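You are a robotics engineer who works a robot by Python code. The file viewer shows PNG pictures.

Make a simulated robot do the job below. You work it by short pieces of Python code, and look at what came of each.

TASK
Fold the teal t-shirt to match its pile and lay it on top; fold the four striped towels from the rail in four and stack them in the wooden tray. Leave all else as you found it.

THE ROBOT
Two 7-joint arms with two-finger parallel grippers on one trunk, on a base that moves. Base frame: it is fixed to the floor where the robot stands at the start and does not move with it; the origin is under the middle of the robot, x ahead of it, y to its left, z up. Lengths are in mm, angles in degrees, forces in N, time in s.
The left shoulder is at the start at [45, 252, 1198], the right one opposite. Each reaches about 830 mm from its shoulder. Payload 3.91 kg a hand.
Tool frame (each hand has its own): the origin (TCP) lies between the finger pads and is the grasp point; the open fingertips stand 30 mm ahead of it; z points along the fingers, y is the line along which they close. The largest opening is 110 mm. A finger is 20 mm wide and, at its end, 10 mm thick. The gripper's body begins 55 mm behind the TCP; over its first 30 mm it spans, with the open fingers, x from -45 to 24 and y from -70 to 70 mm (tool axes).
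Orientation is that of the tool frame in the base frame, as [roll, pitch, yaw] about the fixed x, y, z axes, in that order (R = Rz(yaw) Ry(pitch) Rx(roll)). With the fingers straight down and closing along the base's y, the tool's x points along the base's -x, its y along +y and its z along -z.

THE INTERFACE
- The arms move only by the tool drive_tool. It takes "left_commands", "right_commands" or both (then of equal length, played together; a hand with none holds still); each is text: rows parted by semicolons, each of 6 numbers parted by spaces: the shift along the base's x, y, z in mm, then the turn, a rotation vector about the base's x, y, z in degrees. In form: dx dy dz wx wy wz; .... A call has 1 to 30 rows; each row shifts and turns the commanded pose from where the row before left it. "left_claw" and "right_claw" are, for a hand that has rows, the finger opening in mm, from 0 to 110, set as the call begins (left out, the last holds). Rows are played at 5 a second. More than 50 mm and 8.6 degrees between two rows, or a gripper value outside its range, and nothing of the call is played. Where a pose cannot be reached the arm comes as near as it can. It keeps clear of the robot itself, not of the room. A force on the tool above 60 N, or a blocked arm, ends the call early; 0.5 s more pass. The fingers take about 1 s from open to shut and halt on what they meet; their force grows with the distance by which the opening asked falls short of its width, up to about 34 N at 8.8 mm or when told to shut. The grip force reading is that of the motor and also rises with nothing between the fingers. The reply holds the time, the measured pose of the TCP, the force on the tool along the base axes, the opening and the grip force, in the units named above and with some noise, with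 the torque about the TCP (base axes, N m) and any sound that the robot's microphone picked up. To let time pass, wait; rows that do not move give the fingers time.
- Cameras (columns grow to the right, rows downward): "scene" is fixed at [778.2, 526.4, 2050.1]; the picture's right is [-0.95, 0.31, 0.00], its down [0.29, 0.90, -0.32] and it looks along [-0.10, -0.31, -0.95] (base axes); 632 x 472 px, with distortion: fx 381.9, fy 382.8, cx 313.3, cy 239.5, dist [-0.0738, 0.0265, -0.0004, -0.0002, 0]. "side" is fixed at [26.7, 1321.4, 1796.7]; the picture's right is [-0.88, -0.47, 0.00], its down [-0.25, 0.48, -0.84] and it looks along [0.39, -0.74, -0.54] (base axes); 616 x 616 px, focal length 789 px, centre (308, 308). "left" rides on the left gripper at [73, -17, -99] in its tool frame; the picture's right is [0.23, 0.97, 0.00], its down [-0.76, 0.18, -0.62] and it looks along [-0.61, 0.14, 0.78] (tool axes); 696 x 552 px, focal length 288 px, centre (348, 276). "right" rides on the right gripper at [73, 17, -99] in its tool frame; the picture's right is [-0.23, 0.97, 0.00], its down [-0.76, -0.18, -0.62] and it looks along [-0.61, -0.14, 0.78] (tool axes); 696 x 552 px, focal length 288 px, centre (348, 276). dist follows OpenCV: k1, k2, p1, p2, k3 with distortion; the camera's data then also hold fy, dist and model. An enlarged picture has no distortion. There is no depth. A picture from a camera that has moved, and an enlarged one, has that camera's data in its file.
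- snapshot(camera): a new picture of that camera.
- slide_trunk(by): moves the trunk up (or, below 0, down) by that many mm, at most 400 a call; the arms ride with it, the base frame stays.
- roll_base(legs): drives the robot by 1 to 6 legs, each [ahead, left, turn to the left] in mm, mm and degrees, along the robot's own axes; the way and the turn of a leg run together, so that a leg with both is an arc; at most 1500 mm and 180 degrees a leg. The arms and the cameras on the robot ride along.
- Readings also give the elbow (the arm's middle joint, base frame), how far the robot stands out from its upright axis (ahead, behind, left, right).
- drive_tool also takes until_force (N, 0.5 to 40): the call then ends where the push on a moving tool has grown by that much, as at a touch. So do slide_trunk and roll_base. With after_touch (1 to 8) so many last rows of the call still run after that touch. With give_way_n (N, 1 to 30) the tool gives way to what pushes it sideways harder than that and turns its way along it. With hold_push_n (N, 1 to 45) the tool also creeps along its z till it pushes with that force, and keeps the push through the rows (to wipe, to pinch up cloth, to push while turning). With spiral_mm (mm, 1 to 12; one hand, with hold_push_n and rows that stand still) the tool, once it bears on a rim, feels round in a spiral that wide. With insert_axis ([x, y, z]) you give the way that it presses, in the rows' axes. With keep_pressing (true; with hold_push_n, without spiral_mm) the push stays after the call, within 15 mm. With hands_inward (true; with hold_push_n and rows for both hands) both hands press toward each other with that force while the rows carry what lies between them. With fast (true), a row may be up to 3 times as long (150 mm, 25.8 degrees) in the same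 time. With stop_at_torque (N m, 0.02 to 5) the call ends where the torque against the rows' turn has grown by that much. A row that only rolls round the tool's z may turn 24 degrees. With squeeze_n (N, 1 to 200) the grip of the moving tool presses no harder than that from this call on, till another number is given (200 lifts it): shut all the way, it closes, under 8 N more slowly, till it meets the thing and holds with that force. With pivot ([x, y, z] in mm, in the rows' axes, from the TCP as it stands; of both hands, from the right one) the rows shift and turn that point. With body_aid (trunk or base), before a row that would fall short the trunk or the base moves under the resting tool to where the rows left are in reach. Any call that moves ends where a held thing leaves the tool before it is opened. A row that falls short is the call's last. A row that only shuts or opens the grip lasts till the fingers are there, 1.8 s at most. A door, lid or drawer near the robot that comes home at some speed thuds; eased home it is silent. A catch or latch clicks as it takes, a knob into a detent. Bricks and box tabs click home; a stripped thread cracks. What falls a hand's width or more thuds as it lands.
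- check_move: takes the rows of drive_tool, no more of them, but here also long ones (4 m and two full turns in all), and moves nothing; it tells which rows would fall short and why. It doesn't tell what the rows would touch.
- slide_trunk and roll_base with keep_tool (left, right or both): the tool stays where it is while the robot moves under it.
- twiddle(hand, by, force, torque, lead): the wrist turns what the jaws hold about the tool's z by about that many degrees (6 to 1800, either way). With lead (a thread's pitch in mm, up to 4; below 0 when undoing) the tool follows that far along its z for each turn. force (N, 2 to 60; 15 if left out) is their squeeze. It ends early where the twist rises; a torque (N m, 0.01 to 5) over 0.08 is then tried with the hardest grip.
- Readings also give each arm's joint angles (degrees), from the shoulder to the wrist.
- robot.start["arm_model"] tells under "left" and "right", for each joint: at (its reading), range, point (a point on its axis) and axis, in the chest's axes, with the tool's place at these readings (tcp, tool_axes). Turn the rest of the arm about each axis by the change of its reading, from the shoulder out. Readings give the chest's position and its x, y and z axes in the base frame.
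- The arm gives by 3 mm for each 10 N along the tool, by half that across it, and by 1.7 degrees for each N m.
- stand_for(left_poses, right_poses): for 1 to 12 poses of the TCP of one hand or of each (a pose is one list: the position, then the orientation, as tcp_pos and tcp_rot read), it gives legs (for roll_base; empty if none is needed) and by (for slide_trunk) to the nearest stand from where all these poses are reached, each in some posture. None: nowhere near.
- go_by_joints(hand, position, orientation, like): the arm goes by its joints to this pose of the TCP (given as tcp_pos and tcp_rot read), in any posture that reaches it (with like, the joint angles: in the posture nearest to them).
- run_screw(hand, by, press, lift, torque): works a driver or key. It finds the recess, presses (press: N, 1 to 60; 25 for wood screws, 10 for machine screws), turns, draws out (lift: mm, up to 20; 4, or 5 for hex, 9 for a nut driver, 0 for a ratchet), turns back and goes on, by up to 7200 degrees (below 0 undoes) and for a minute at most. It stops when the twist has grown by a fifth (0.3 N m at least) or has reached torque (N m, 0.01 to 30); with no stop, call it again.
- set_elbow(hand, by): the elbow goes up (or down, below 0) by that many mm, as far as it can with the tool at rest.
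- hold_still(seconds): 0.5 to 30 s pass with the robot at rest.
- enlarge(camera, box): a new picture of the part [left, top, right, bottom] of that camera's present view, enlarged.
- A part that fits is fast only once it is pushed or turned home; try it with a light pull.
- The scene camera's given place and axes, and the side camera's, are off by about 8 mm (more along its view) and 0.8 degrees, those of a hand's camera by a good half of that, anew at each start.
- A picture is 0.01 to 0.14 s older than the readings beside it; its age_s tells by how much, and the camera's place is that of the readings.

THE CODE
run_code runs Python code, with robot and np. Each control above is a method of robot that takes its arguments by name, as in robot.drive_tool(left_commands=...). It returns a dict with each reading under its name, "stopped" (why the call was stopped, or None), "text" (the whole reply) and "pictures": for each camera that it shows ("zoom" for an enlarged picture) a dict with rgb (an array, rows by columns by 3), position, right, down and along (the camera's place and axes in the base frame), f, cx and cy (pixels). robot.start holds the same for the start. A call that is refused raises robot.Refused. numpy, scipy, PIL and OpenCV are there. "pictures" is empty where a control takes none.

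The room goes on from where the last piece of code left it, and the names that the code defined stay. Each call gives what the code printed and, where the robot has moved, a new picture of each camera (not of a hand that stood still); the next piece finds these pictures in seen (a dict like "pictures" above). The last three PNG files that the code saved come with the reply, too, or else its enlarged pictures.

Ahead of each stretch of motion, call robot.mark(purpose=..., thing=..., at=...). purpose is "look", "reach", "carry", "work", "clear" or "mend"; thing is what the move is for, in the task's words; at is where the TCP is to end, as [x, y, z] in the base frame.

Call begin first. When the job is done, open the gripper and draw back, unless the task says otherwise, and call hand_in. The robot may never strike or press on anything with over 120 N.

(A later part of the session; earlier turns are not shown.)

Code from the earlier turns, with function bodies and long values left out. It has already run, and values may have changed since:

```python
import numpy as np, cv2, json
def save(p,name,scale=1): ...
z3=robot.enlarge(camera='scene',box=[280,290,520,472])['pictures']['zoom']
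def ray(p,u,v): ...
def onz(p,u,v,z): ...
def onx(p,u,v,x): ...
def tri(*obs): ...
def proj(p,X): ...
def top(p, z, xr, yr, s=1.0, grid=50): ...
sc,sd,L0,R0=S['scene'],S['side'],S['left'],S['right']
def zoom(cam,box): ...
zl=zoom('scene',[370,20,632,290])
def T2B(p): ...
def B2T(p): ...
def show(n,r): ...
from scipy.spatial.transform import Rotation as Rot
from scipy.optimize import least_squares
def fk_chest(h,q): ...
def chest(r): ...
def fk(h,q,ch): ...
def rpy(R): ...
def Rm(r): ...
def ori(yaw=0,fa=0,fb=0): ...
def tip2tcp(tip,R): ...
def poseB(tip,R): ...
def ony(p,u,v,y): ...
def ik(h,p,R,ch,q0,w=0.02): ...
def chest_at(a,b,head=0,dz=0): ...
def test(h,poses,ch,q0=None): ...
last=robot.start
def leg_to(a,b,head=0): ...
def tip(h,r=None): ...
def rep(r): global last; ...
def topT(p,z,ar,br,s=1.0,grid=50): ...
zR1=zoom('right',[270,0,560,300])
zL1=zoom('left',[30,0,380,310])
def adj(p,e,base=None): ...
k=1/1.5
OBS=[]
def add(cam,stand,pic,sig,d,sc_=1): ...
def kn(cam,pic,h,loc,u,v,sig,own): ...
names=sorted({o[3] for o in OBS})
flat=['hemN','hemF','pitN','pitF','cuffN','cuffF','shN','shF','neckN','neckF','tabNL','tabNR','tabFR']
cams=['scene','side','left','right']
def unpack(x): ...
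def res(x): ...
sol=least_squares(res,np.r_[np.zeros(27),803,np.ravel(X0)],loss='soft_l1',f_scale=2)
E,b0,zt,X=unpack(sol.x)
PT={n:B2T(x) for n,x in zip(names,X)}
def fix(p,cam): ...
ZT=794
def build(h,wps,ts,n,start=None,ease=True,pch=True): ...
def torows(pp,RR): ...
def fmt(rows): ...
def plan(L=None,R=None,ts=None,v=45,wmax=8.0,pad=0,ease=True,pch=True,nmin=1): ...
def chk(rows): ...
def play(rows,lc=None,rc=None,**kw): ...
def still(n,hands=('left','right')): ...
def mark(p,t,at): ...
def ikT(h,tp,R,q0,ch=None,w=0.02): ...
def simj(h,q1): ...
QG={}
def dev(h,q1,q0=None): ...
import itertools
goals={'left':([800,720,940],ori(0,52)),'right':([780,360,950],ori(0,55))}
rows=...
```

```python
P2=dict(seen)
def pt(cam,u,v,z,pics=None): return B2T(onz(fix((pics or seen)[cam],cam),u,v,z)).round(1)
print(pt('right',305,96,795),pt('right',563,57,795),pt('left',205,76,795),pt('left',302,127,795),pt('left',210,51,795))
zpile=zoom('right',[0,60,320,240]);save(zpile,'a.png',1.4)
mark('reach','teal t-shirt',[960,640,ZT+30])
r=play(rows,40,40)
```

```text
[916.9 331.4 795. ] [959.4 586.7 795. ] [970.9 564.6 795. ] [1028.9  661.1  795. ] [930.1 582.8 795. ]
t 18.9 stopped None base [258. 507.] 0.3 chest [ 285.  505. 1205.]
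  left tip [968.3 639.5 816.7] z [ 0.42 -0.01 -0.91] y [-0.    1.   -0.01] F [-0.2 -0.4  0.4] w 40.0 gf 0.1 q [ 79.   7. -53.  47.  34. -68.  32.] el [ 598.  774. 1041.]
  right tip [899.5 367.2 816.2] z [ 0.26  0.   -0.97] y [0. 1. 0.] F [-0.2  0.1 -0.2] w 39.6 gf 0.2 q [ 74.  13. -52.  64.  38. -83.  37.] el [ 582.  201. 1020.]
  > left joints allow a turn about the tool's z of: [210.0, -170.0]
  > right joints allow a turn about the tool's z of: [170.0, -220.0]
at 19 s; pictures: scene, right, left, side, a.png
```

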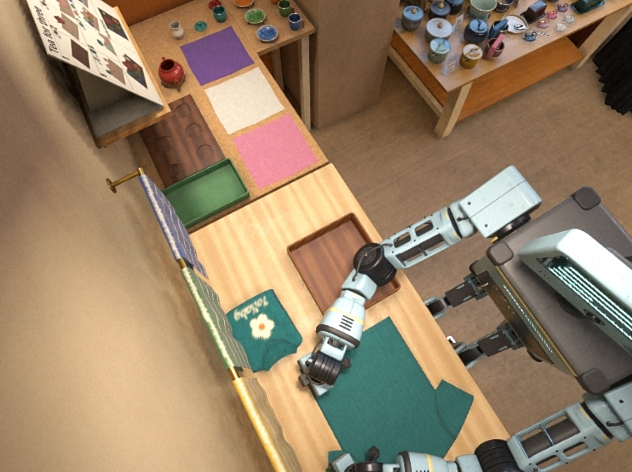

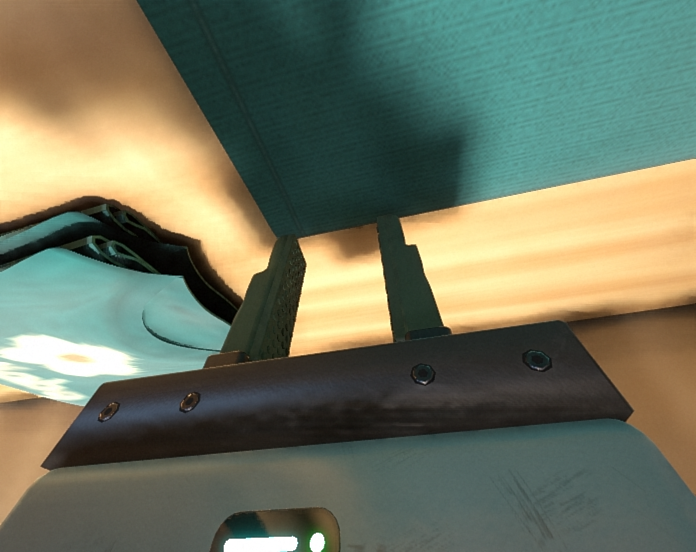

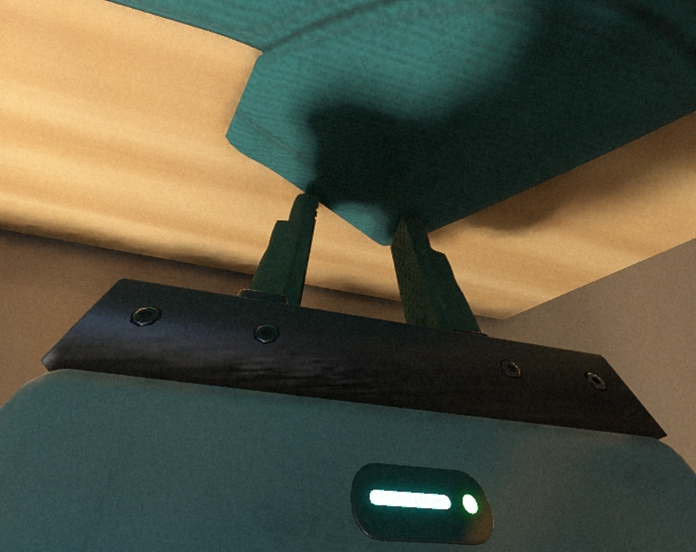

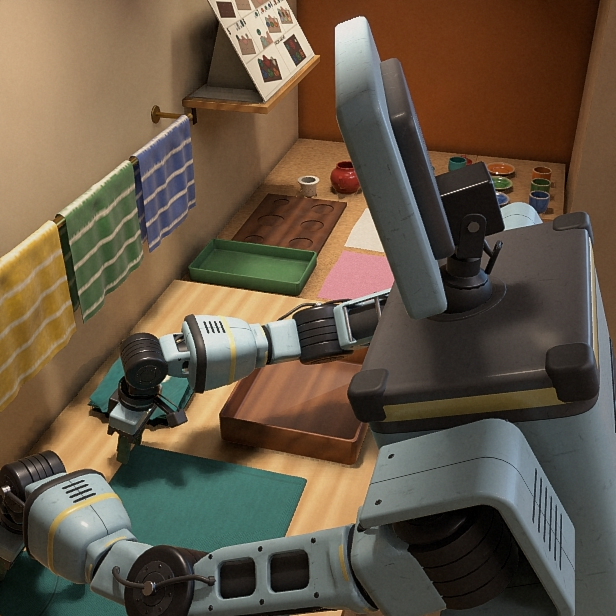

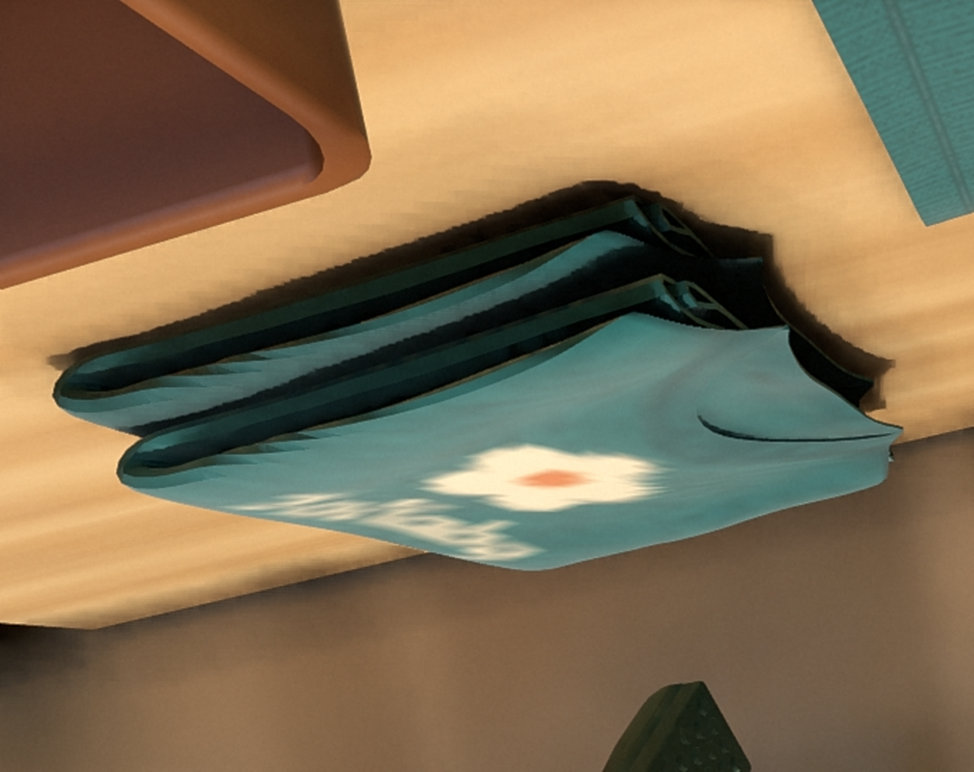

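```python
P3=dict(seen)
print(P2['left']['position'],P2['left']['along'],P2['left'].get('age_s'))
add('left',1,P2['left'],1.0,{'cuffF':(205,76),'pitF':(210,51),'shF':(389,75),'tabFL':(402,176),'tipF':(302,128)})
add('right',1,P2['right'],1.0,{'hemF':(305,96),'cuffF':(562,57),'colF':(296,165)})
add('left',1,P3['left'],1.5,{'pitF':(262,53),'cuffF':(225,137),'tipF':(390,247)})
add('right',1,P3['right'],2.5,{'hemF':(279,241)})
add('left',1,zL1,2.5,{'tipF':(660,733)},k)
add('right',1,zR1,2.5,{'tipF':(630,740)},k)
flat+=['tabFL','tipF']
def runBA():
    global names,E,b0,zt,X,PT,sol
    names=sorted({o[3] for o in OBS});X0=[]
    for n in names:
        ob=[(o[2],o[4],o[5]) for o in OBS if o[3]==n]
        X0.append(onz(*ob[0],795) if n in flat else tri(*ob)[0])
    sol=least_squares(res,np.r_[np.zeros(27),795,np.ravel(X0)],loss='soft_l1',f_scale=2)
    E,b0,zt,X=unpack(sol.x);print({c:E[c].round(2) for c in cams},b0.round(1),zt,'rms',np.sqrt(np.mean(sol.fun**2)))
    PT={n:B2T(x) for n,x in zip(names,X)}
    print({n:list(PT[n].round(0)) for n in names})
    for i,o in enumerate(OBS):
        if np.abs(sol.fun[2*i:2*i+2]).max()>2.5: print(o[0],o[3],round(o[4]),round(o[5]),sol.fun[2*i:2*i+2].round(1))
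print(pt('left',262,53,795),pt('left',225,137,795),pt('left',390,247,795),pt('right',279,241,795))
runBA()
print(pt('left',262,53,795),pt('left',225,137,795),pt('left',390,247,795),pt('right',279,241,795))
```

```text
[500.9 817.3 960.9] [ 0.9414  0.3372 -0.0018] 0.019
[914.9 590.9 795. ] [954.6 571.9 795. ] [1014.7  671.5  795. ] [909.8 328.8 795. ]
{'scene': array([ 0.2 ,  0.35,  0.94, -0.37,  2.71, 15.73]), 'side': array([ -0.13,   0.64,   0.89, -14.27,  -1.91,  -1.21]), 'left': array([-0.73, -1.15,  0.66, -2.56,  2.96,  3.65]), 'right': array([ 0.71,  0.08, -0.04,  3.19, -2.81,  2.87])} [-3.9 12.1 -0.2] 804.9538040306512 rms 0.8410565244062947
{'blueLL': [np.float64(993.0), np.float64(13.0), np.float64(1022.0)], 'brk': [np.float64(1074.0), np.float64(-247.0), np.float64(1219.0)], 'colF': [np.float64(983.0), np.float64(295.0), np.float64(830.0)], 'colN': [np.float64(885.0), np.float64(291.0), np.float64(831.0)], 'cuffF': [np.float64(943.0), np.float64(577.0), np.float64(806.0)], 'cuffN': [np.float64(540.0), np.float64(586.0), np.float64(805.0)], 'flower': [np.float64(938.0), np.float64(169.0), np.float64(835.0)], 'greenLL': [np.float64(1001.0), np.float64(275.0), np.float64(1016.0)], 'hemF': [np.float64(900.0), np.float64(336.0), np.float64(804.0)], 'hemN': [np.float64(573.0), np.float64(342.0), np.float64(805.0)], 'neckF': [np.float64(797.0), np.float64(783.0), np.float64(805.0)], 'neckN': [np.float64(691.0), np.float64(785.0), np.float64(805.0)], 'pitF': [np.float64(907.0), np.float64(594.0), np.float64(805.0)], 'pitN': [np.float64(575.0), np.float64(601.0), np.float64(805.0)], 'shF': [np.float64(885.0), np.float64(737.0), np.float64(805.0)], 'shN': [np.float64(605.0), np.float64(745.0), np.float64(805.0)], 'tabFL': [np.float64(1097.0), np.float64(815.0), np.float64(803.0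)], 'tabFR': [np.float64(1068.0), np.float64(-234.0), np.float64(803.0)], 'tabNL': [np.float64(458.0), np.float64(827.0), np.float64(802.0)], 'tabNR': [np.float64(442.0), np.float64(-228.0), np.float64(803.0)], 'tipF': [np.float64(1000.0), np.float64(666.0), np.float64(806.0)]}
right hemF 583 264 [-0.4  3.4]
left pitF 210 51 [ 3.3 -0.7]
[913.1 592.  795. ] [952.4 572.3 795. ] [1015.3  671.2  795. ] [909.  329.1 795. ]
at 19 s; pictures: none, as the robot has not moved
```

```python
def lin(d,n): return np.tile(np.r_[T2B(np.array(d,float))/n,0,0,0],(n,1))
r=play({'left':lin([-4,0,-24],6),'right':lin([-4,-2,-24],6)},until_force=3)
r=play(still(4),hold_push_n=7)
```

```text
t 20.3 stopped stopped in row 5 (left hand): the force on the tool changed by as much as was asked; the commanded pose now lies on the row's line, as far along as the tool got base [258. 507.] 0.3 chest [ 285.  505. 1205.]
  left tip [966.3 640.1 806.4] z [ 0.43 -0.   -0.9 ] y [-0.    1.   -0.01] F [ 0.1 -0.5  1.6] w 40.0 gf 0.0 q [ 78.   7. -53.  47.  33. -66.  33.] el [ 596.  773. 1036.]
  right tip [897.1 364.9 804.5] z [ 0.26  0.   -0.97] y [0. 1. 0.] F [-0.1  0.  -0.3] w 39.6 gf 0.1 q [ 73.  13. -52.  63.  37. -82.  37.] el [ 579.  201. 1015.]
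  > left joints allow a turn about the tool's z of: [210.0, -170.0]
  > right joints allow a turn about the tool's z of: [170.0, -220.0]
  > stopped in row 5 (left hand): the force on the tool changed by as much as was asked; the commanded pose now lies on the row's line, as far along as the tool got
t 21.3 stopped None base [258. 507.] 0.3 chest [ 284.  504. 1205.]
  left tip [966.9 639.7 805.6] z [ 0.42 -0.   -0.91] y [-0.  1. -0.] F [-0.3  0.2  5.6] w 40.0 gf 0.0 q [ 78.   6. -53.  45.  33. -66.  32.] el [ 597.  769. 1038.]
  right tip [898.9 365.8 800.6] z [ 0.26 -0.   -0.97] y [0.01 1.   0.  ] F [-2.2 -0.2  8.2] w 39.6 gf 0.3 q [ 73.  12. -52.  62.  37. -81.  36.] el [ 580.  204. 1015.]
  > left joints allow a turn about the tool's z of: [210.0, -160.0]
  > right joints allow a turn about the tool's z of: [170.0, -220.0]
at 21 s; pictures: scene, right, left, side
```

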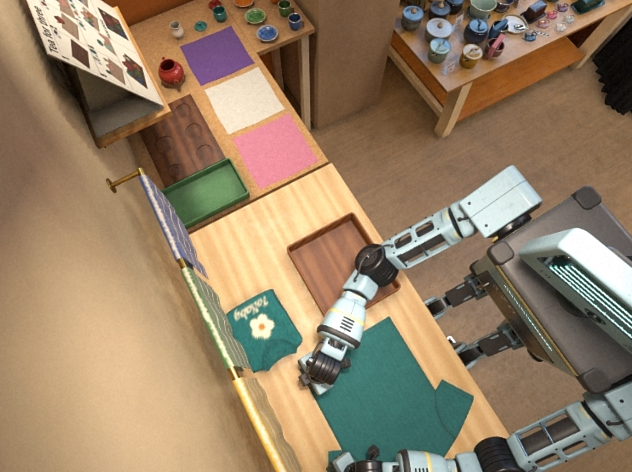

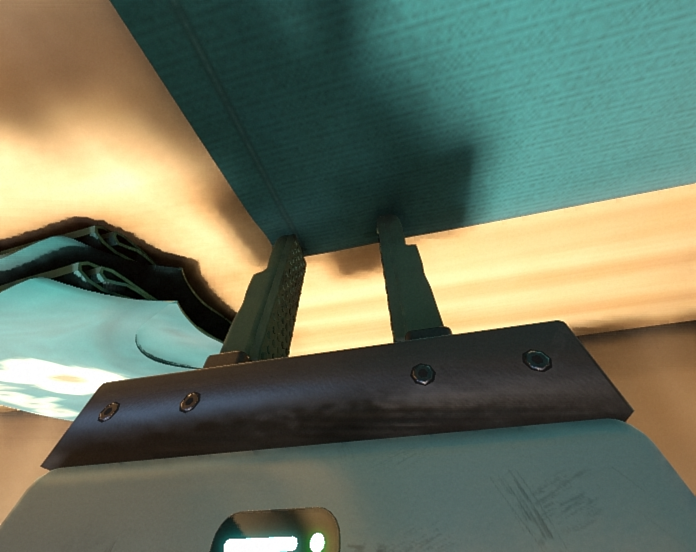

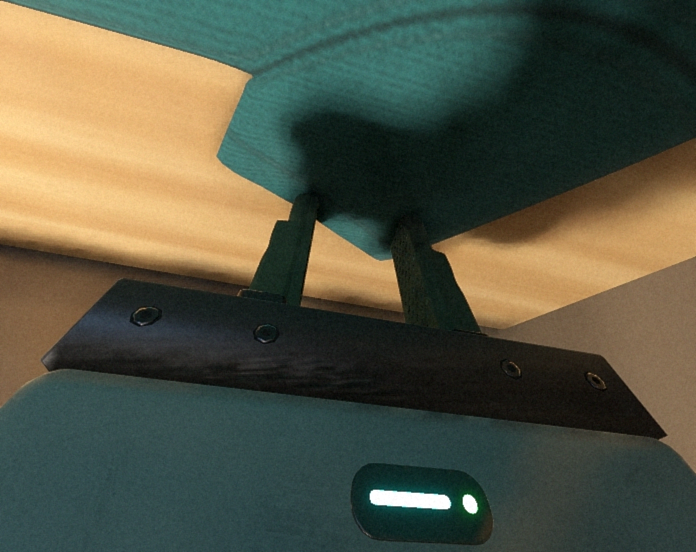

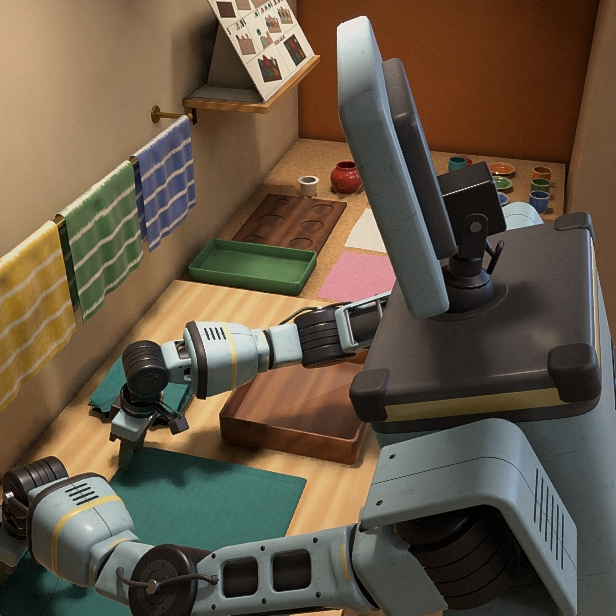

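```python
P4=dict(seen)
mark('work','teal t-shirt',[700,640,840])
r=play(still(7),0,0,hold_push_n=7,squeeze_n=15)
```

```text
t 24.9 stopped None base [258. 507.] 0.3 chest [ 284.  504. 1205.]
  left tip [968.1 638.7 805.7] z [ 0.43 -0.   -0.9 ] y [ 0.  1. -0.] F [-0.9 -1.8  6.4] w 3.7 gf 14.5 q [ 78.   6. -53.  45.  33. -66.  32.] el [ 597.  768. 1038.]
  right tip [899.9 366.5 801. ] z [ 0.26  0.   -0.96] y [-0.  1.  0.] F [-1.4  1.4  8.1] w 3.7 gf 15.3 q [ 73.  12. -52.  62.  37. -81.  36.] el [ 580.  204. 1015.]
  > left joints allow a turn about the tool's z of: [210.0, -160.0]
  > right joints allow a turn about the tool's z of: [170.0, -220.0]
at 25 s; pictures: scene, right, left, side
```

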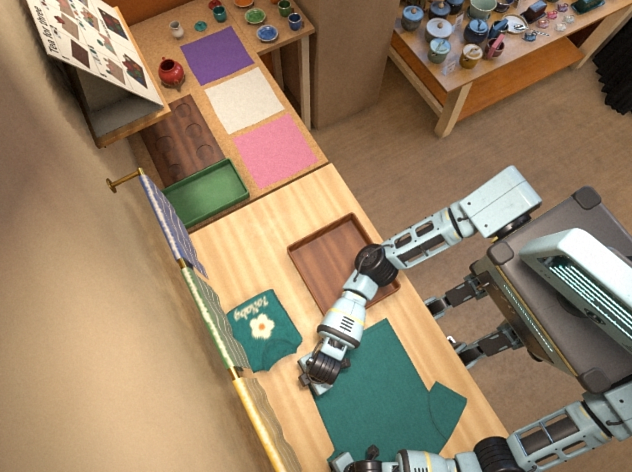

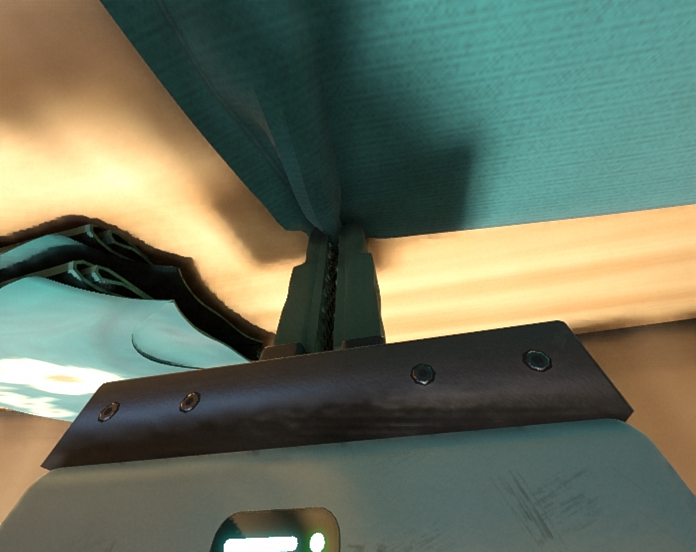

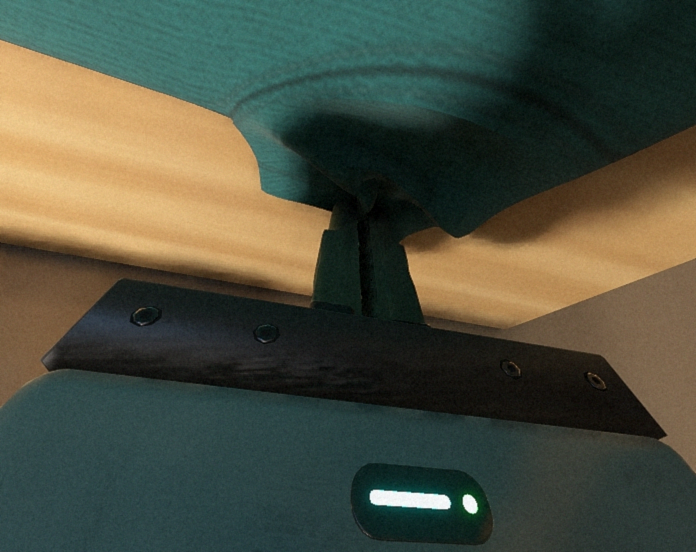

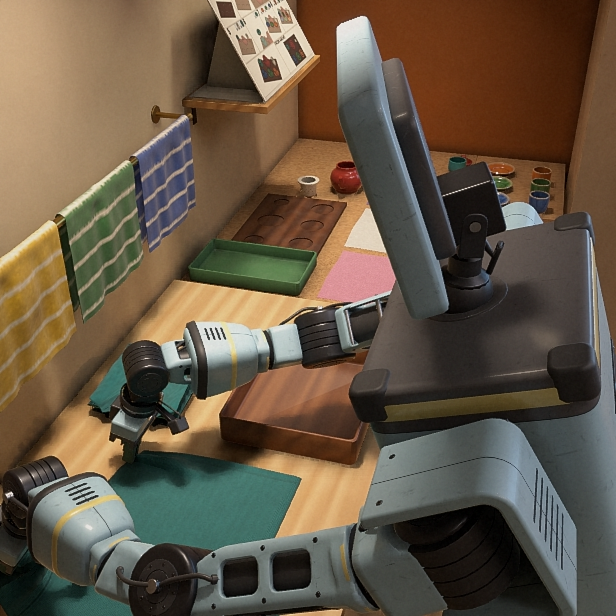

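```python
E0={'scene': np.array([ 0.09, -0.27,  0.11, -4.06,  3.78,  4.83]), 'side': np.array([ -0.28,  -0.23,   0.48,  -1.79,  -5.28, -11.69])}
add('left',1,P4['left'],1.5,{'pitF':(251,76),'cuffF':(217,156),'tipF':(383,262)})
_res=res
def res(x): return np.r_[_res(x),(x[27]-800)/0.5]
runBA();ZT=800
zs=zoom('scene',[280,290,520,472])
a=topT(fix(z3,'scene'),800,(440,1040),(280,840),1.1,50);b=topT(fix(zs,'scene'),800,(440,1040),(280,840),1.1,50)
save(np.hstack([a,b]),'a.png')
zz=zoom('side',[60,400,330,616]);save(zz,'b.png',1.4)
```

```text
{'scene': array([ 0.22,  0.24,  0.81, -1.39,  1.59, 13.02]), 'side': array([ -0.11,   0.56,   0.83, -12.36,  -1.76,  -3.68]), 'left': array([-0.6 , -1.1 ,  0.55, -2.25,  3.14,  3.36]), 'right': array([ 0.68,  0.02, -0.26,  3.08, -3.06,  2.23])} [-2.5  8.4 -0.2] 801.2785310149143 rms 0.9226985462433424
{'blueLL': [np.float64(996.0), np.float64(10.0), np.float64(1021.0)], 'brk': [np.float64(1078.0), np.float64(-251.0), np.float64(1218.0)], 'colF': [np.float64(985.0), np.float64(294.0), np.float64(828.0)], 'colN': [np.float64(886.0), np.float64(289.0), np.float64(828.0)], 'cuffF': [np.float64(944.0), np.float64(576.0), np.float64(803.0)], 'cuffN': [np.float64(539.0), np.float64(584.0), np.float64(802.0)], 'flower': [np.float64(941.0), np.float64(166.0), np.float64(833.0)], 'greenLL': [np.float64(1003.0), np.float64(273.0), np.float64(1014.0)], 'hemF': [np.float64(902.0), np.float64(334.0), np.float64(801.0)], 'hemN': [np.float64(573.0), np.float64(339.0), np.float64(802.0)], 'neckF': [np.float64(798.0), np.float64(783.0), np.float64(801.0)], 'neckN': [np.float64(691.0), np.float64(784.0), np.float64(801.0)], 'pitF': [np.float64(909.0), np.float64(594.0), np.float64(802.0)], 'pitN': [np.float64(575.0), np.float64(600.0), np.float64(801.0)],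 'shF': [np.float64(888.0), np.float64(737.0), np.float64(801.0)], 'shN': [np.float64(604.0), np.float64(744.0), np.float64(801.0)], 'tabFL': [np.float64(1103.0), np.float64(817.0), np.float64(799.0)], 'tabFR': [np.float64(1073.0), np.float64(-240.0), np.float64(799.0)], 'tabNL': [np.float64(457.0), np.float64(827.0), np.float64(799.0)], 'tabNR': [np.float64(443.0), np.float64(-235.0), np.float64(799.0)], 'tipF': [np.float64(1004.0), np.float64(666.0), np.float64(802.0)]}
right hemF 583 264 [-0.  4.]
left cuffF 205 76 [ 2.1 -2.8]
left pitF 210 51 [ 3.5 -2.7]
left tipF 302 128 [ 2.7 -2.3]
left tipF 390 247 [-2.6 -0.1]
at 25 s; pictures: a.png, b.png
```

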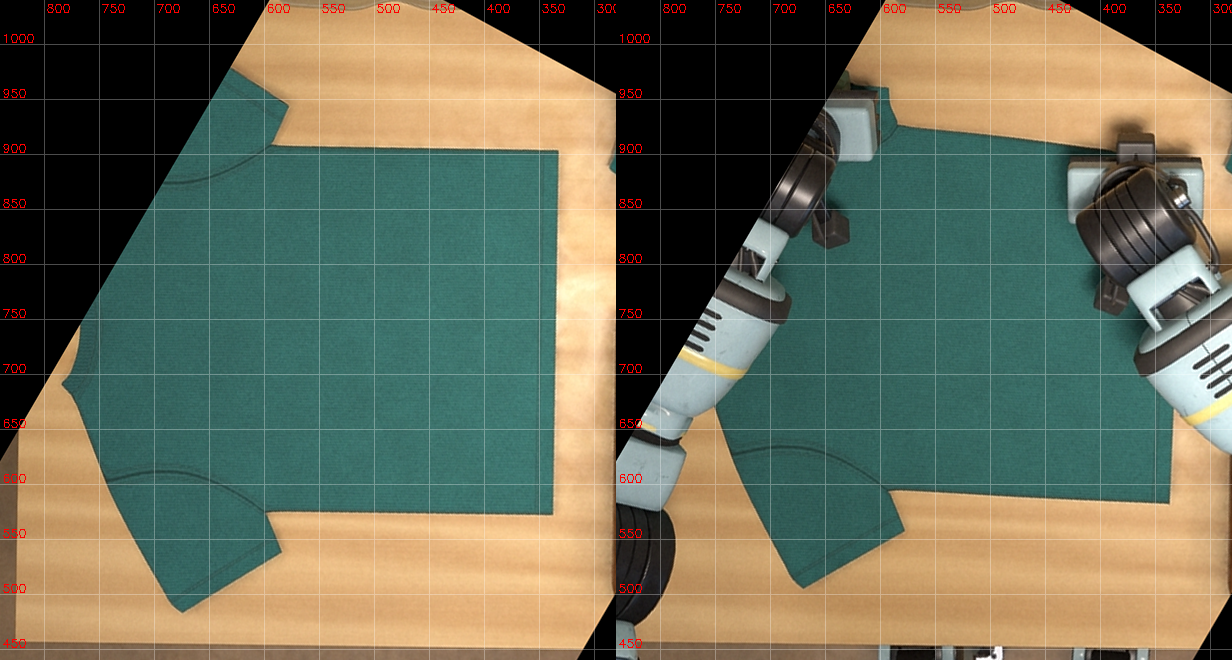

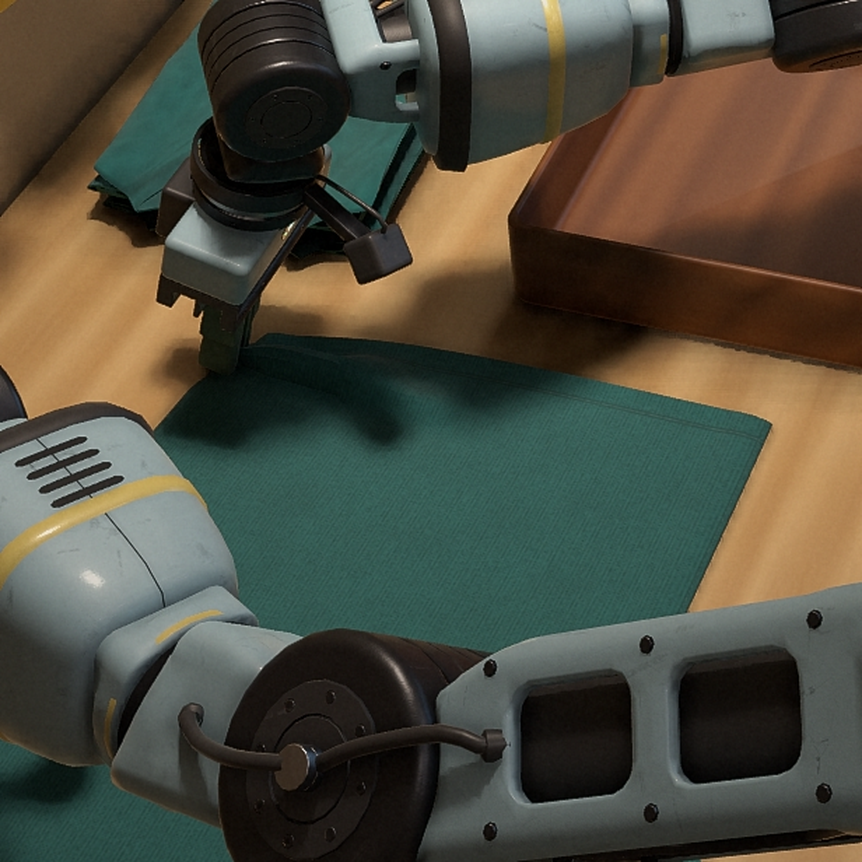

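```python
rows=plan(L=[([950,639,860],ori(0,28)),([885,639,905],ori(0,35)),([790,640,895],ori(0,42))],
          R=[([890,366,835],ori(0,22)),([855,366,862],ori(0,32)),([800,367,858],ori(0,42))],v=22)
if chk(rows): r=play(rows)
zs=zoom('scene',[280,290,520,472]);save(topT(fix(zs,'scene'),800,(440,1040),(280,840),1.3,50),'a.png')
zz=zoom('side',[60,400,330,616]);save(zz,'b.png',1.4)
```

```text
13 rows: every row is in reach
t 28.0 stopped None base [258. 507.] 0.3 chest [ 285.  504. 1205.]
  left tip [790.3 641.7 890.9] z [ 0.66 -0.   -0.75] y [-0.  1. -0.] F [ 0.5 -1.3  0.2] w 3.7 gf 15.1 q [ 58.  30. -56. 117.  14. -89.  60.] el [502. 903. 973.]
  right tip [800.  365.7 853.5] z [ 0.67 -0.   -0.75] y [0. 1. 0.] F [ 0.   0.6 -0.8] w 3.7 gf 14.4 q [ 55.  30. -57. 112.  10. -83.  60.] el [493. 108. 963.]
  > left joints allow a turn about the tool's z of: [300.0, -150.0]
  > right joints allow a turn about the tool's z of: [150.0, -300.0]
at 28 s; pictures: scene, right, left, side, a.png, b.png
```

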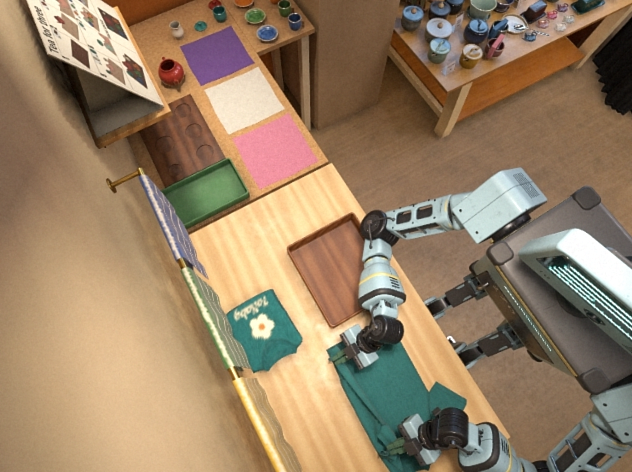

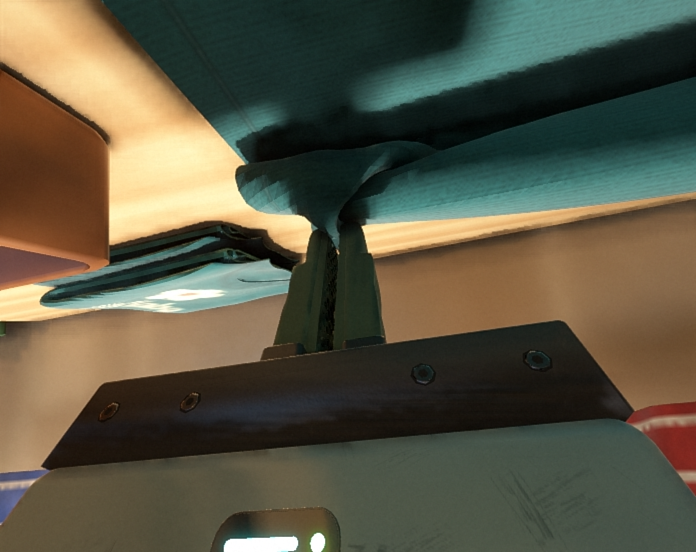

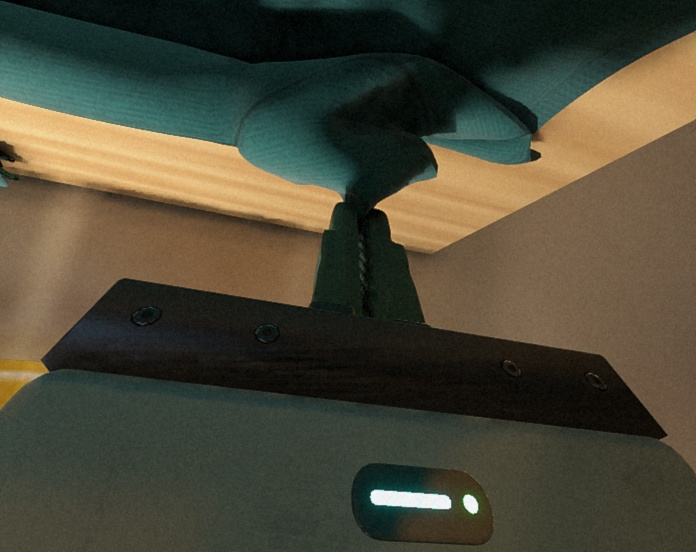

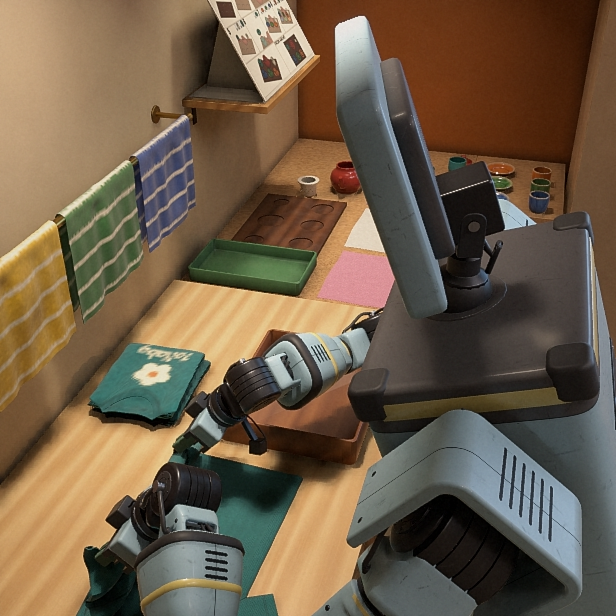

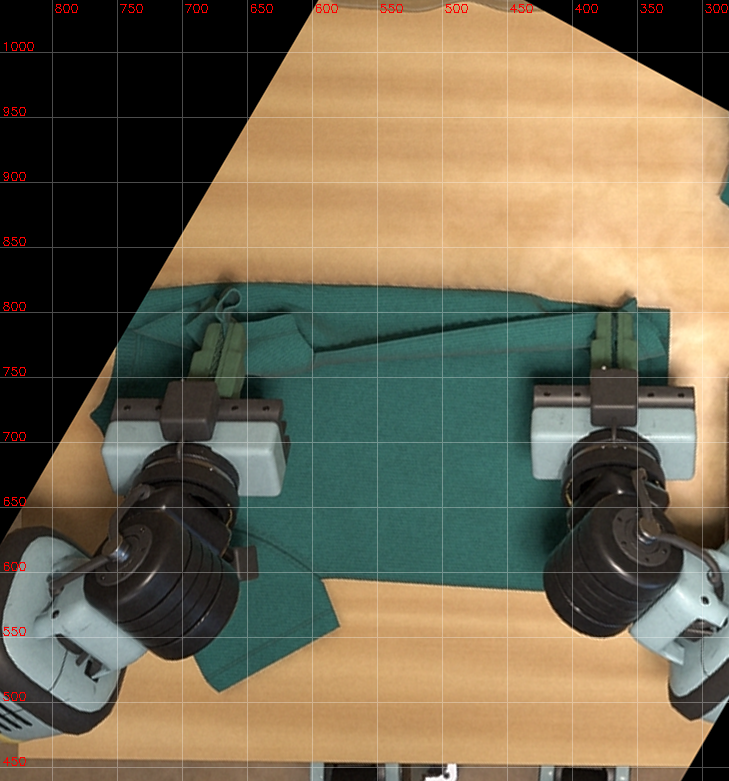

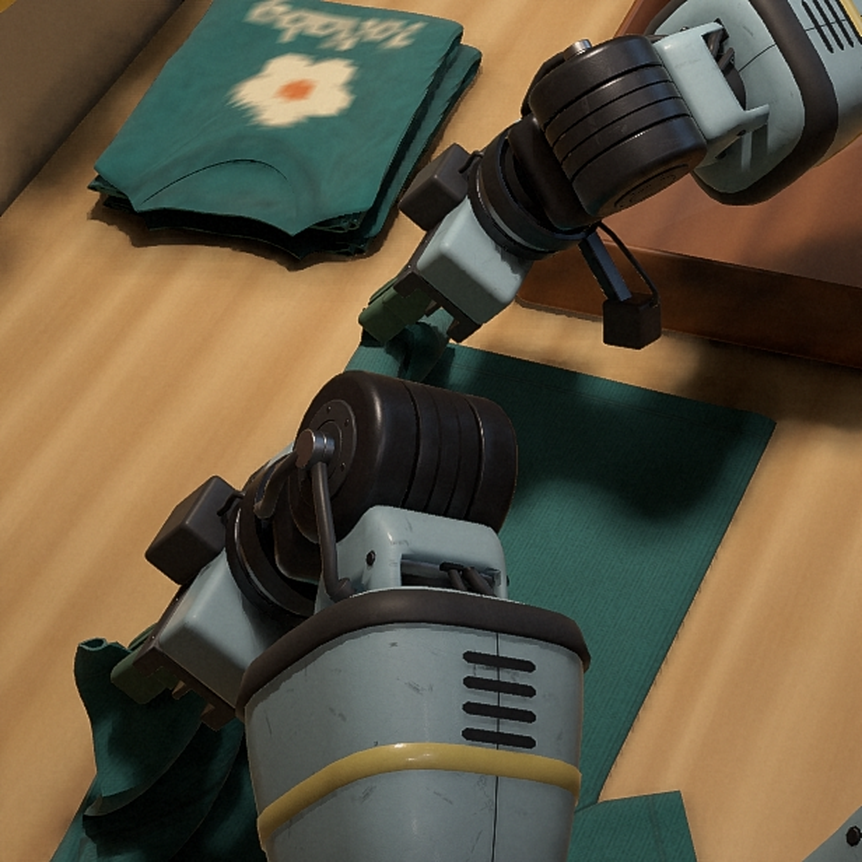

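```python
for n,(u,v),y in [('hip R',(470,345),-118),('hip L',(525,450),118),('thigh R',(400,385),-118),('thigh L',(450,490),118),('knee L',(385,530),118)]:
    print(n,ony(zl,u/1.5,v/1.5,y).round(0))
print('plate',ony(sd,575,330,160).round(0),ony(sd,575,330,0).round(0))
for a in (900,930,960,990):
    P=poseB([a,638,800],ori(-122));Q=poseB([890,350,800],ori(90))
    print(a,robot.stand_for(left_poses=[P],right_poses=[Q])['text'].replace('\n',' '))
for a in (900,930,960,990):
    rows=plan(L=[([a,638,810],ori(-100))],v=150,wmax=25,ease=False) if False else None
    pp,RR=build('left',[([a,638,810],ori(-100))],[1],6,ease=False)
    print(a,robot.check_move(left_commands=fmt(torows(pp,RR)))['text'])
```

```text
hip R [ -85. -118.  664.]
hip L [-23. 118. 764.]
thigh R [  18. -118.  588.]
thigh L [ 68. 118. 681.]
knee L [144. 118. 572.]
plate [ 139.  160. 1061.] [154.   0. 960.]
900 legs: [[75.0, 0.0, 0.0]] by: -100.0
930 legs: [[150.0, -75.0, 0.0]] by: 0.0
960 legs: [[150.0, -75.0, 0.0]] by: -100.0
990 legs: [[150.0, -75.0, 0.0]] by: -100.0
900 every row is in reach
930 left hand would fall short: row 6 (row 6: the arm is stretched; short by 10.0 mm and 6.0 degrees; the last pose is in reach with the trunk moved by -50.0 mm; with body_aid the robot looks for a place from which the rows are in reach)
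960 left hand would fall short: row 6 (row 6: the arm is stretched; short by 29.0 mm and 15.0 degrees; the last pose is in reach with the trunk moved by -100.0 mm; with body_aid the robot looks for a place from which the rows are in reach)
990 left hand would fall short: row 5, 6 (row 5: the arm is stretched; short by 9.0 mm and 4.0 degrees; the last pose is in reach with the trunk moved by -300.0 mm; with body_aid the robot looks for a place from which the rows are in reach)
at 28 s; pictures: scene, side
```

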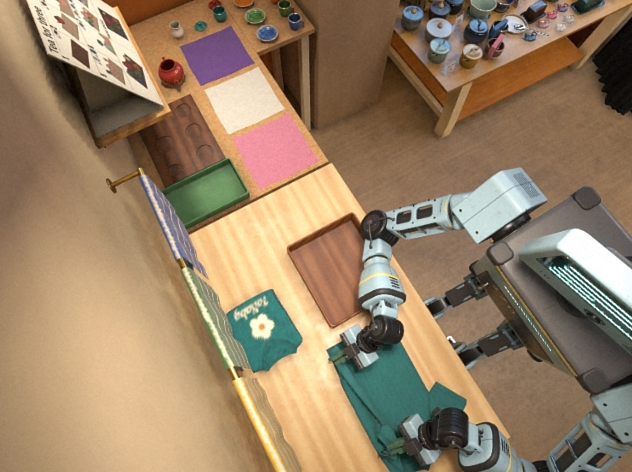

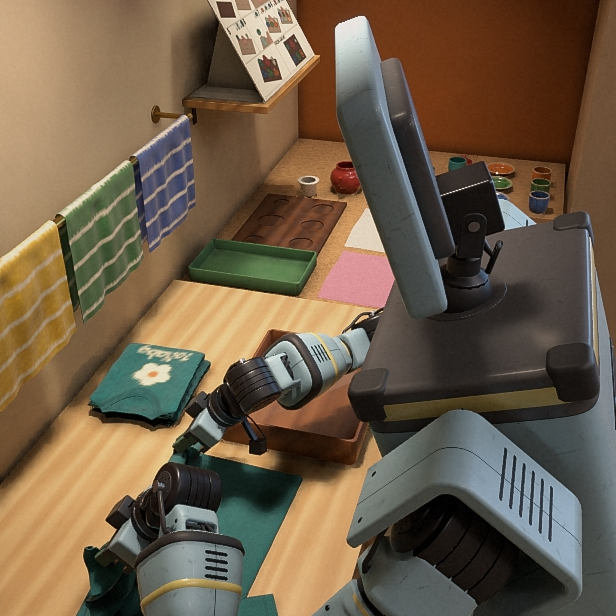

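```python
mark('mend','teal t-shirt',[945,640,835])
r=rep(robot.roll_base(legs=[[80,0,0]]))
rows=plan(L=[([915,640,860],ori(0,28)),([950,640,810],ori(0,15))],R=[([888,366,832],ori(0,22)),([898,366,805],ori(0,5))],v=25)
if chk(rows):
    r=play(rows)
    r=play(still(2),40,40)
```

```text
t 29.7 stopped None base [343. 504.] 0.2 chest [ 366.  505. 1205.]
  left tip [871.8 641.5 891.2] z [ 0.66  0.   -0.75] y [-0.  1. -0.] F [ 0.1 -1.4  0.3] w 3.7 gf 15.0 q [ 58.  30. -56. 117.  14. -90.  60.] el [584. 902. 973.]
  right tip [881.3 366.2 853.3] z [ 0.67 -0.   -0.75] y [0. 1. 0.] F [ 0.1  0.7 -0.7] w 3.7 gf 15.9 q [ 55.  30. -57. 112.  10. -83.  60.] el [575. 109. 963.]
7 rows: every row is in reach
t 31.6 stopped None base [344. 504.] 0.2 chest [ 367.  505. 1205.]
  left tip [950.5 639.4 810.1] z [ 0.26  0.   -0.97] y [-0.  1. -0.] F [-0.2 -0.7  0.4] w 3.7 gf 14.9 q [ 69.  16. -52.  73.  36. -87.  40.] el [ 646.  823. 1000.]
  right tip [898.5 366.3 805.3] z [ 0.09  0.01 -1.  ] y [0.   1.   0.01] F [-0.2  0.4  0. ] w 3.7 gf 15.0 q [ 67.  18. -51.  78.  42. -96.  42.] el [638. 175. 993.]
  > left joints allow a turn about the tool's z of: [230.0, -170.0]
  > right joints allow a turn about the tool's z of: [160.0, -230.0]
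t 32.6 stopped None base [344. 504.] 0.2 chest [ 367.  505. 1205.]
  left tip [950.5 639.8 810. ] z [ 0.26  0.   -0.97] y [-0.  1. -0.] F [ 0.1 -0.   0.3] w 39.6 gf 0.2 q [ 69.  16. -52.  73.  36. -87.  40.] el [ 646.  823. 1000.]
  right tip [898.4 366.  804.9] z [ 0.09 -0.   -1.  ] y [ 0.  1. -0.] F [ 0.   0.1 -0.2] w 39.6 gf 0.1 q [ 67.  17. -51.  78.  42. -96.  42.] el [638. 175. 993.]
  > left joints allow a turn about the tool's z of: [230.0, -170.0]
  > right joints allow a turn about the tool's z of: [160.0, -230.0]
at 33 s; pictures: scene, right, left, side
```

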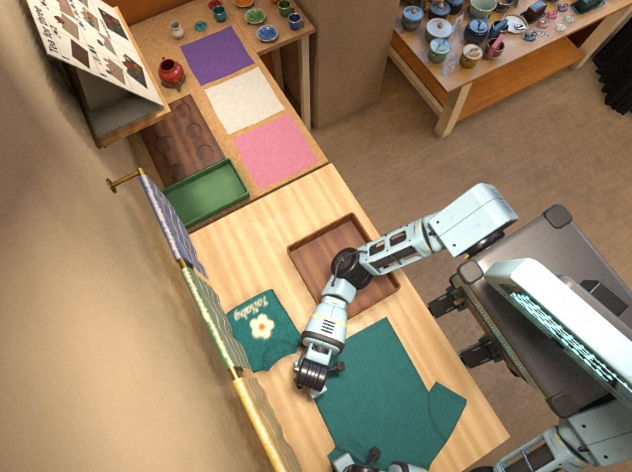

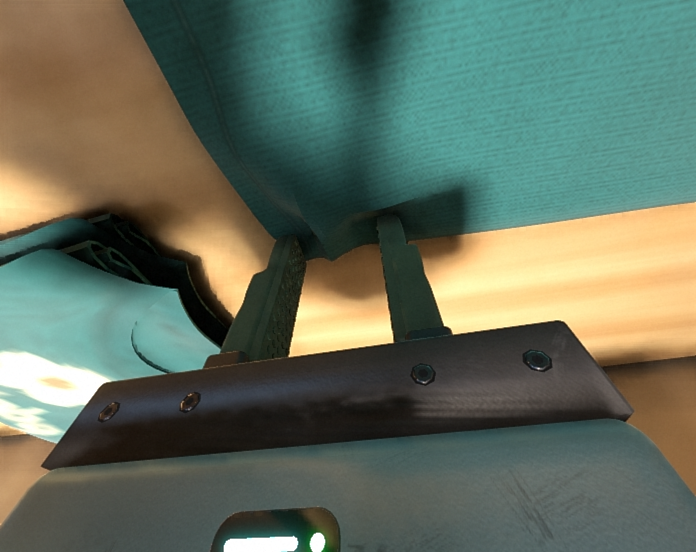

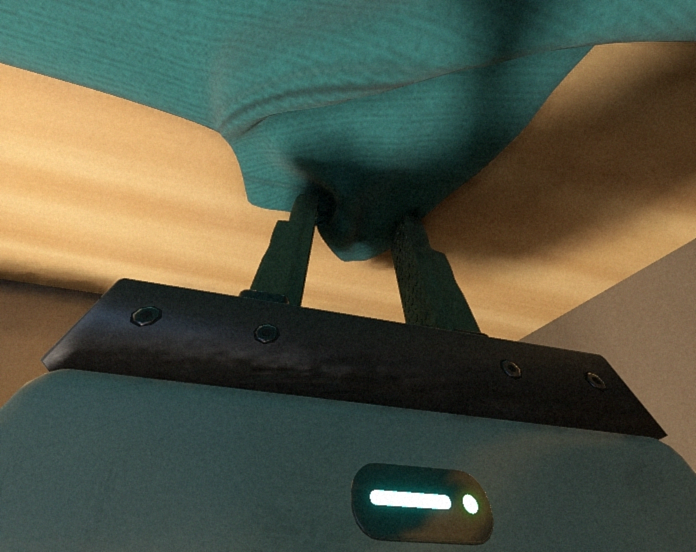

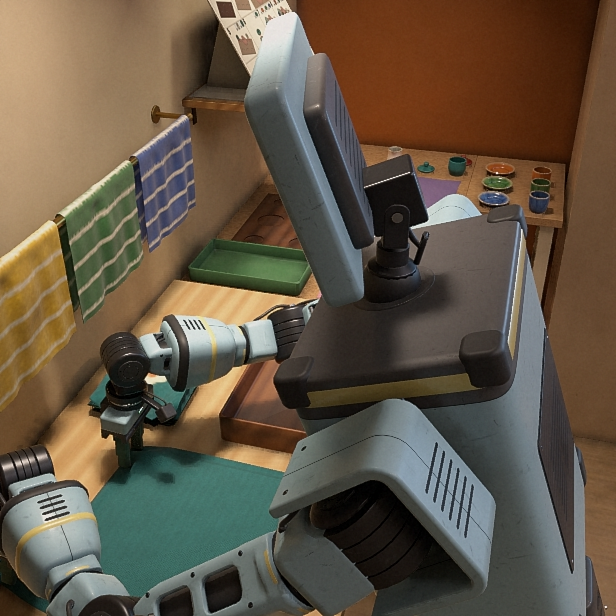

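```python
def ori2(yaw,lx=0,fa=0,fb=0):
    """lx: fingertips lean toward the tool's +x (camera side), about the closing axis"""
    return ori(yaw,fa,fb)@Rot.from_euler('y',lx,degrees=True).as_matrix()
print(ori2(-122,15).round(2))
mark('reach','teal t-shirt',[960,636,830])
rows=plan(L=[([950,640,835],ori2(-15,0,13)),([950,636,838],ori2(-122,15))],R=[([897,364,828],ori(12,4)),([888,353,828],ori(90))],v=25)
if chk(rows): r=play(rows,32,32)
a=topT(fix(seen['left'],'left'),802,(820,1060),(520,800),2,20);b=topT(fix(seen['right'],'right'),802,(760,1000),(260,540),2,20)
save(np.hstack([a,b]),'a.png')
```

```text
[[ 0.51  0.85  0.14]
 [ 0.82 -0.53  0.22]
 [ 0.26  0.   -0.97]]
17 rows: every row is in reach
t 36.7 stopped None base [344. 504.] 0.2 chest [ 368.  505. 1204.]
  left tip [950.1 636.  837.7] z [ 0.14  0.22 -0.97] y [ 0.85 -0.53 -0.  ] F [-0.1  0.2  0.5] w 31.5 gf 0.0 q [ 88.  12. -77.  62.  53. -91. -73.] el [ 696.  798. 1080.]
  right tip [888.8 353.1 827.8] z [ 0.  0. -1.] y [-1.  0. -0.] F [ 0.1 -0.2 -0.3] w 31.7 gf 0.0 q [ 77.  24. -64.  79.  58. -94. -43.] el [ 660.  145. 1038.]
  > left joints allow a turn about the tool's z of: [100.0, -280.0]
  > right joints allow a turn about the tool's z of: [260.0, -130.0]
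at 37 s; pictures: scene, right, left, side, a.png
```

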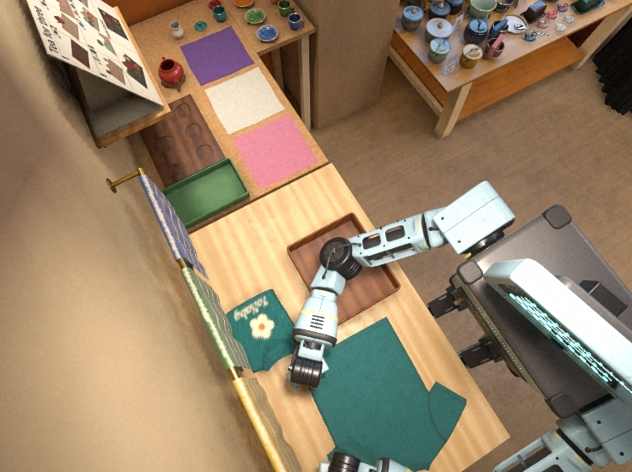

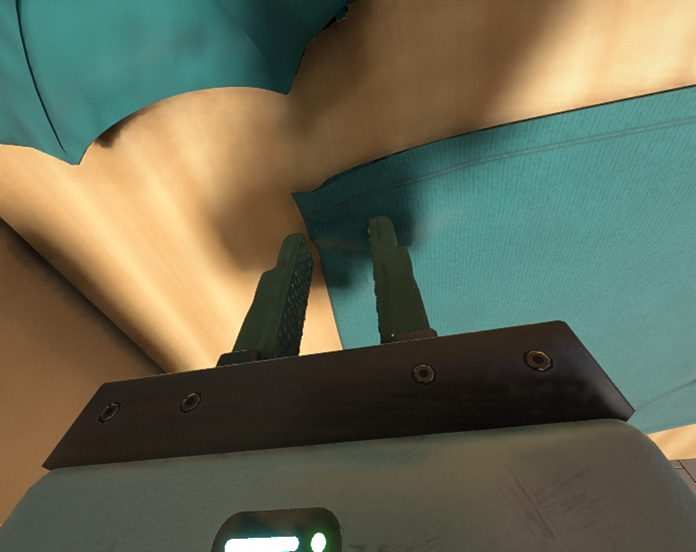

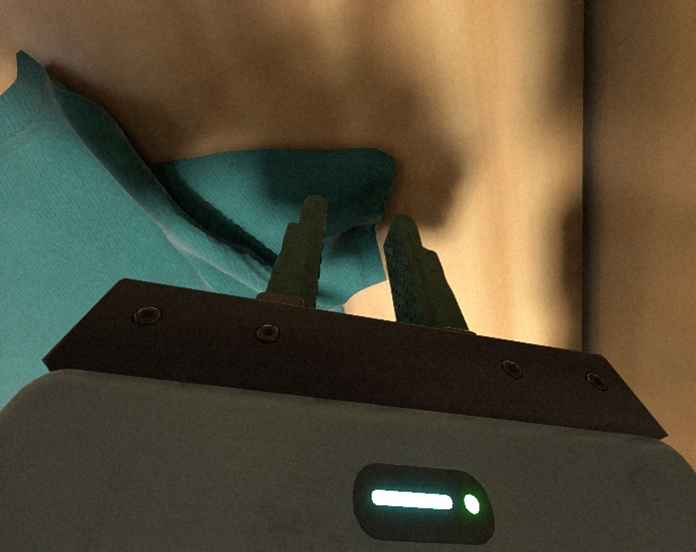

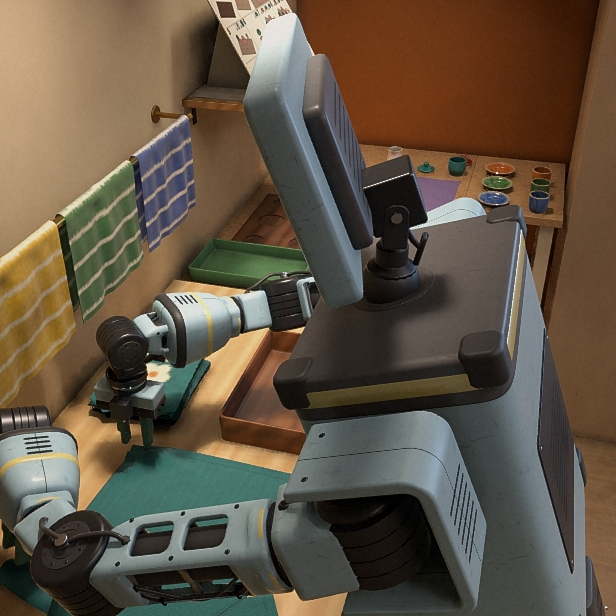

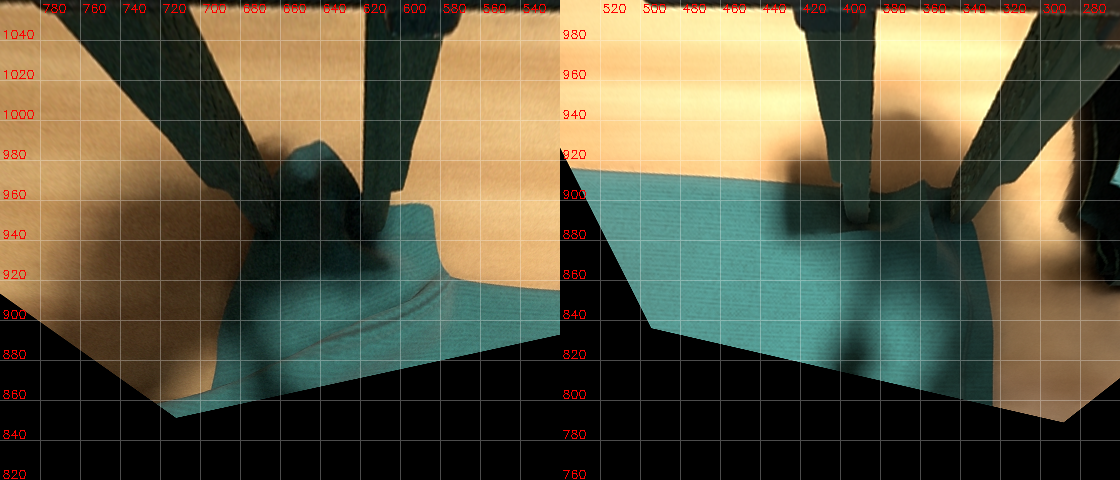

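```python
def snap(cam): return fix(robot.snapshot(camera=cam)['pictures'][cam],cam)
def fingers(im,h,w,ar,br,s,at=None):
    t,R=tip(h)
    if at is not None: t=np.array(at,float)
    for sg in(-1,1):
        c=[t+R@[x,sg*y,0] for x,y in((-10,w/2),(10,w/2),(10,w/2+10),(-10,w/2+10))]
        cv2.polylines(im,[np.array([[(br[1]-p[1])*s,(ar[1]-p[0])*s] for p in c]).astype(np.int32)],True,(255,255,0),1)
    return im
def view(h,z=802,w=None,half=120,s=2.2,p=None,at=None):
    t,R=tip(h);c=np.round(t/10)*10;ar=(c[0]-half,c[0]+half);br=(c[1]-half,c[1]+half)
    return fingers(topT(p or snap(h),z,ar,br,s,20),h,w or last[h+'_grip_width'],ar,br,s,at)
save(np.hstack([view('left'),view('right')]),'a.png')
```

```text
at 37 s; pictures: a.png
```

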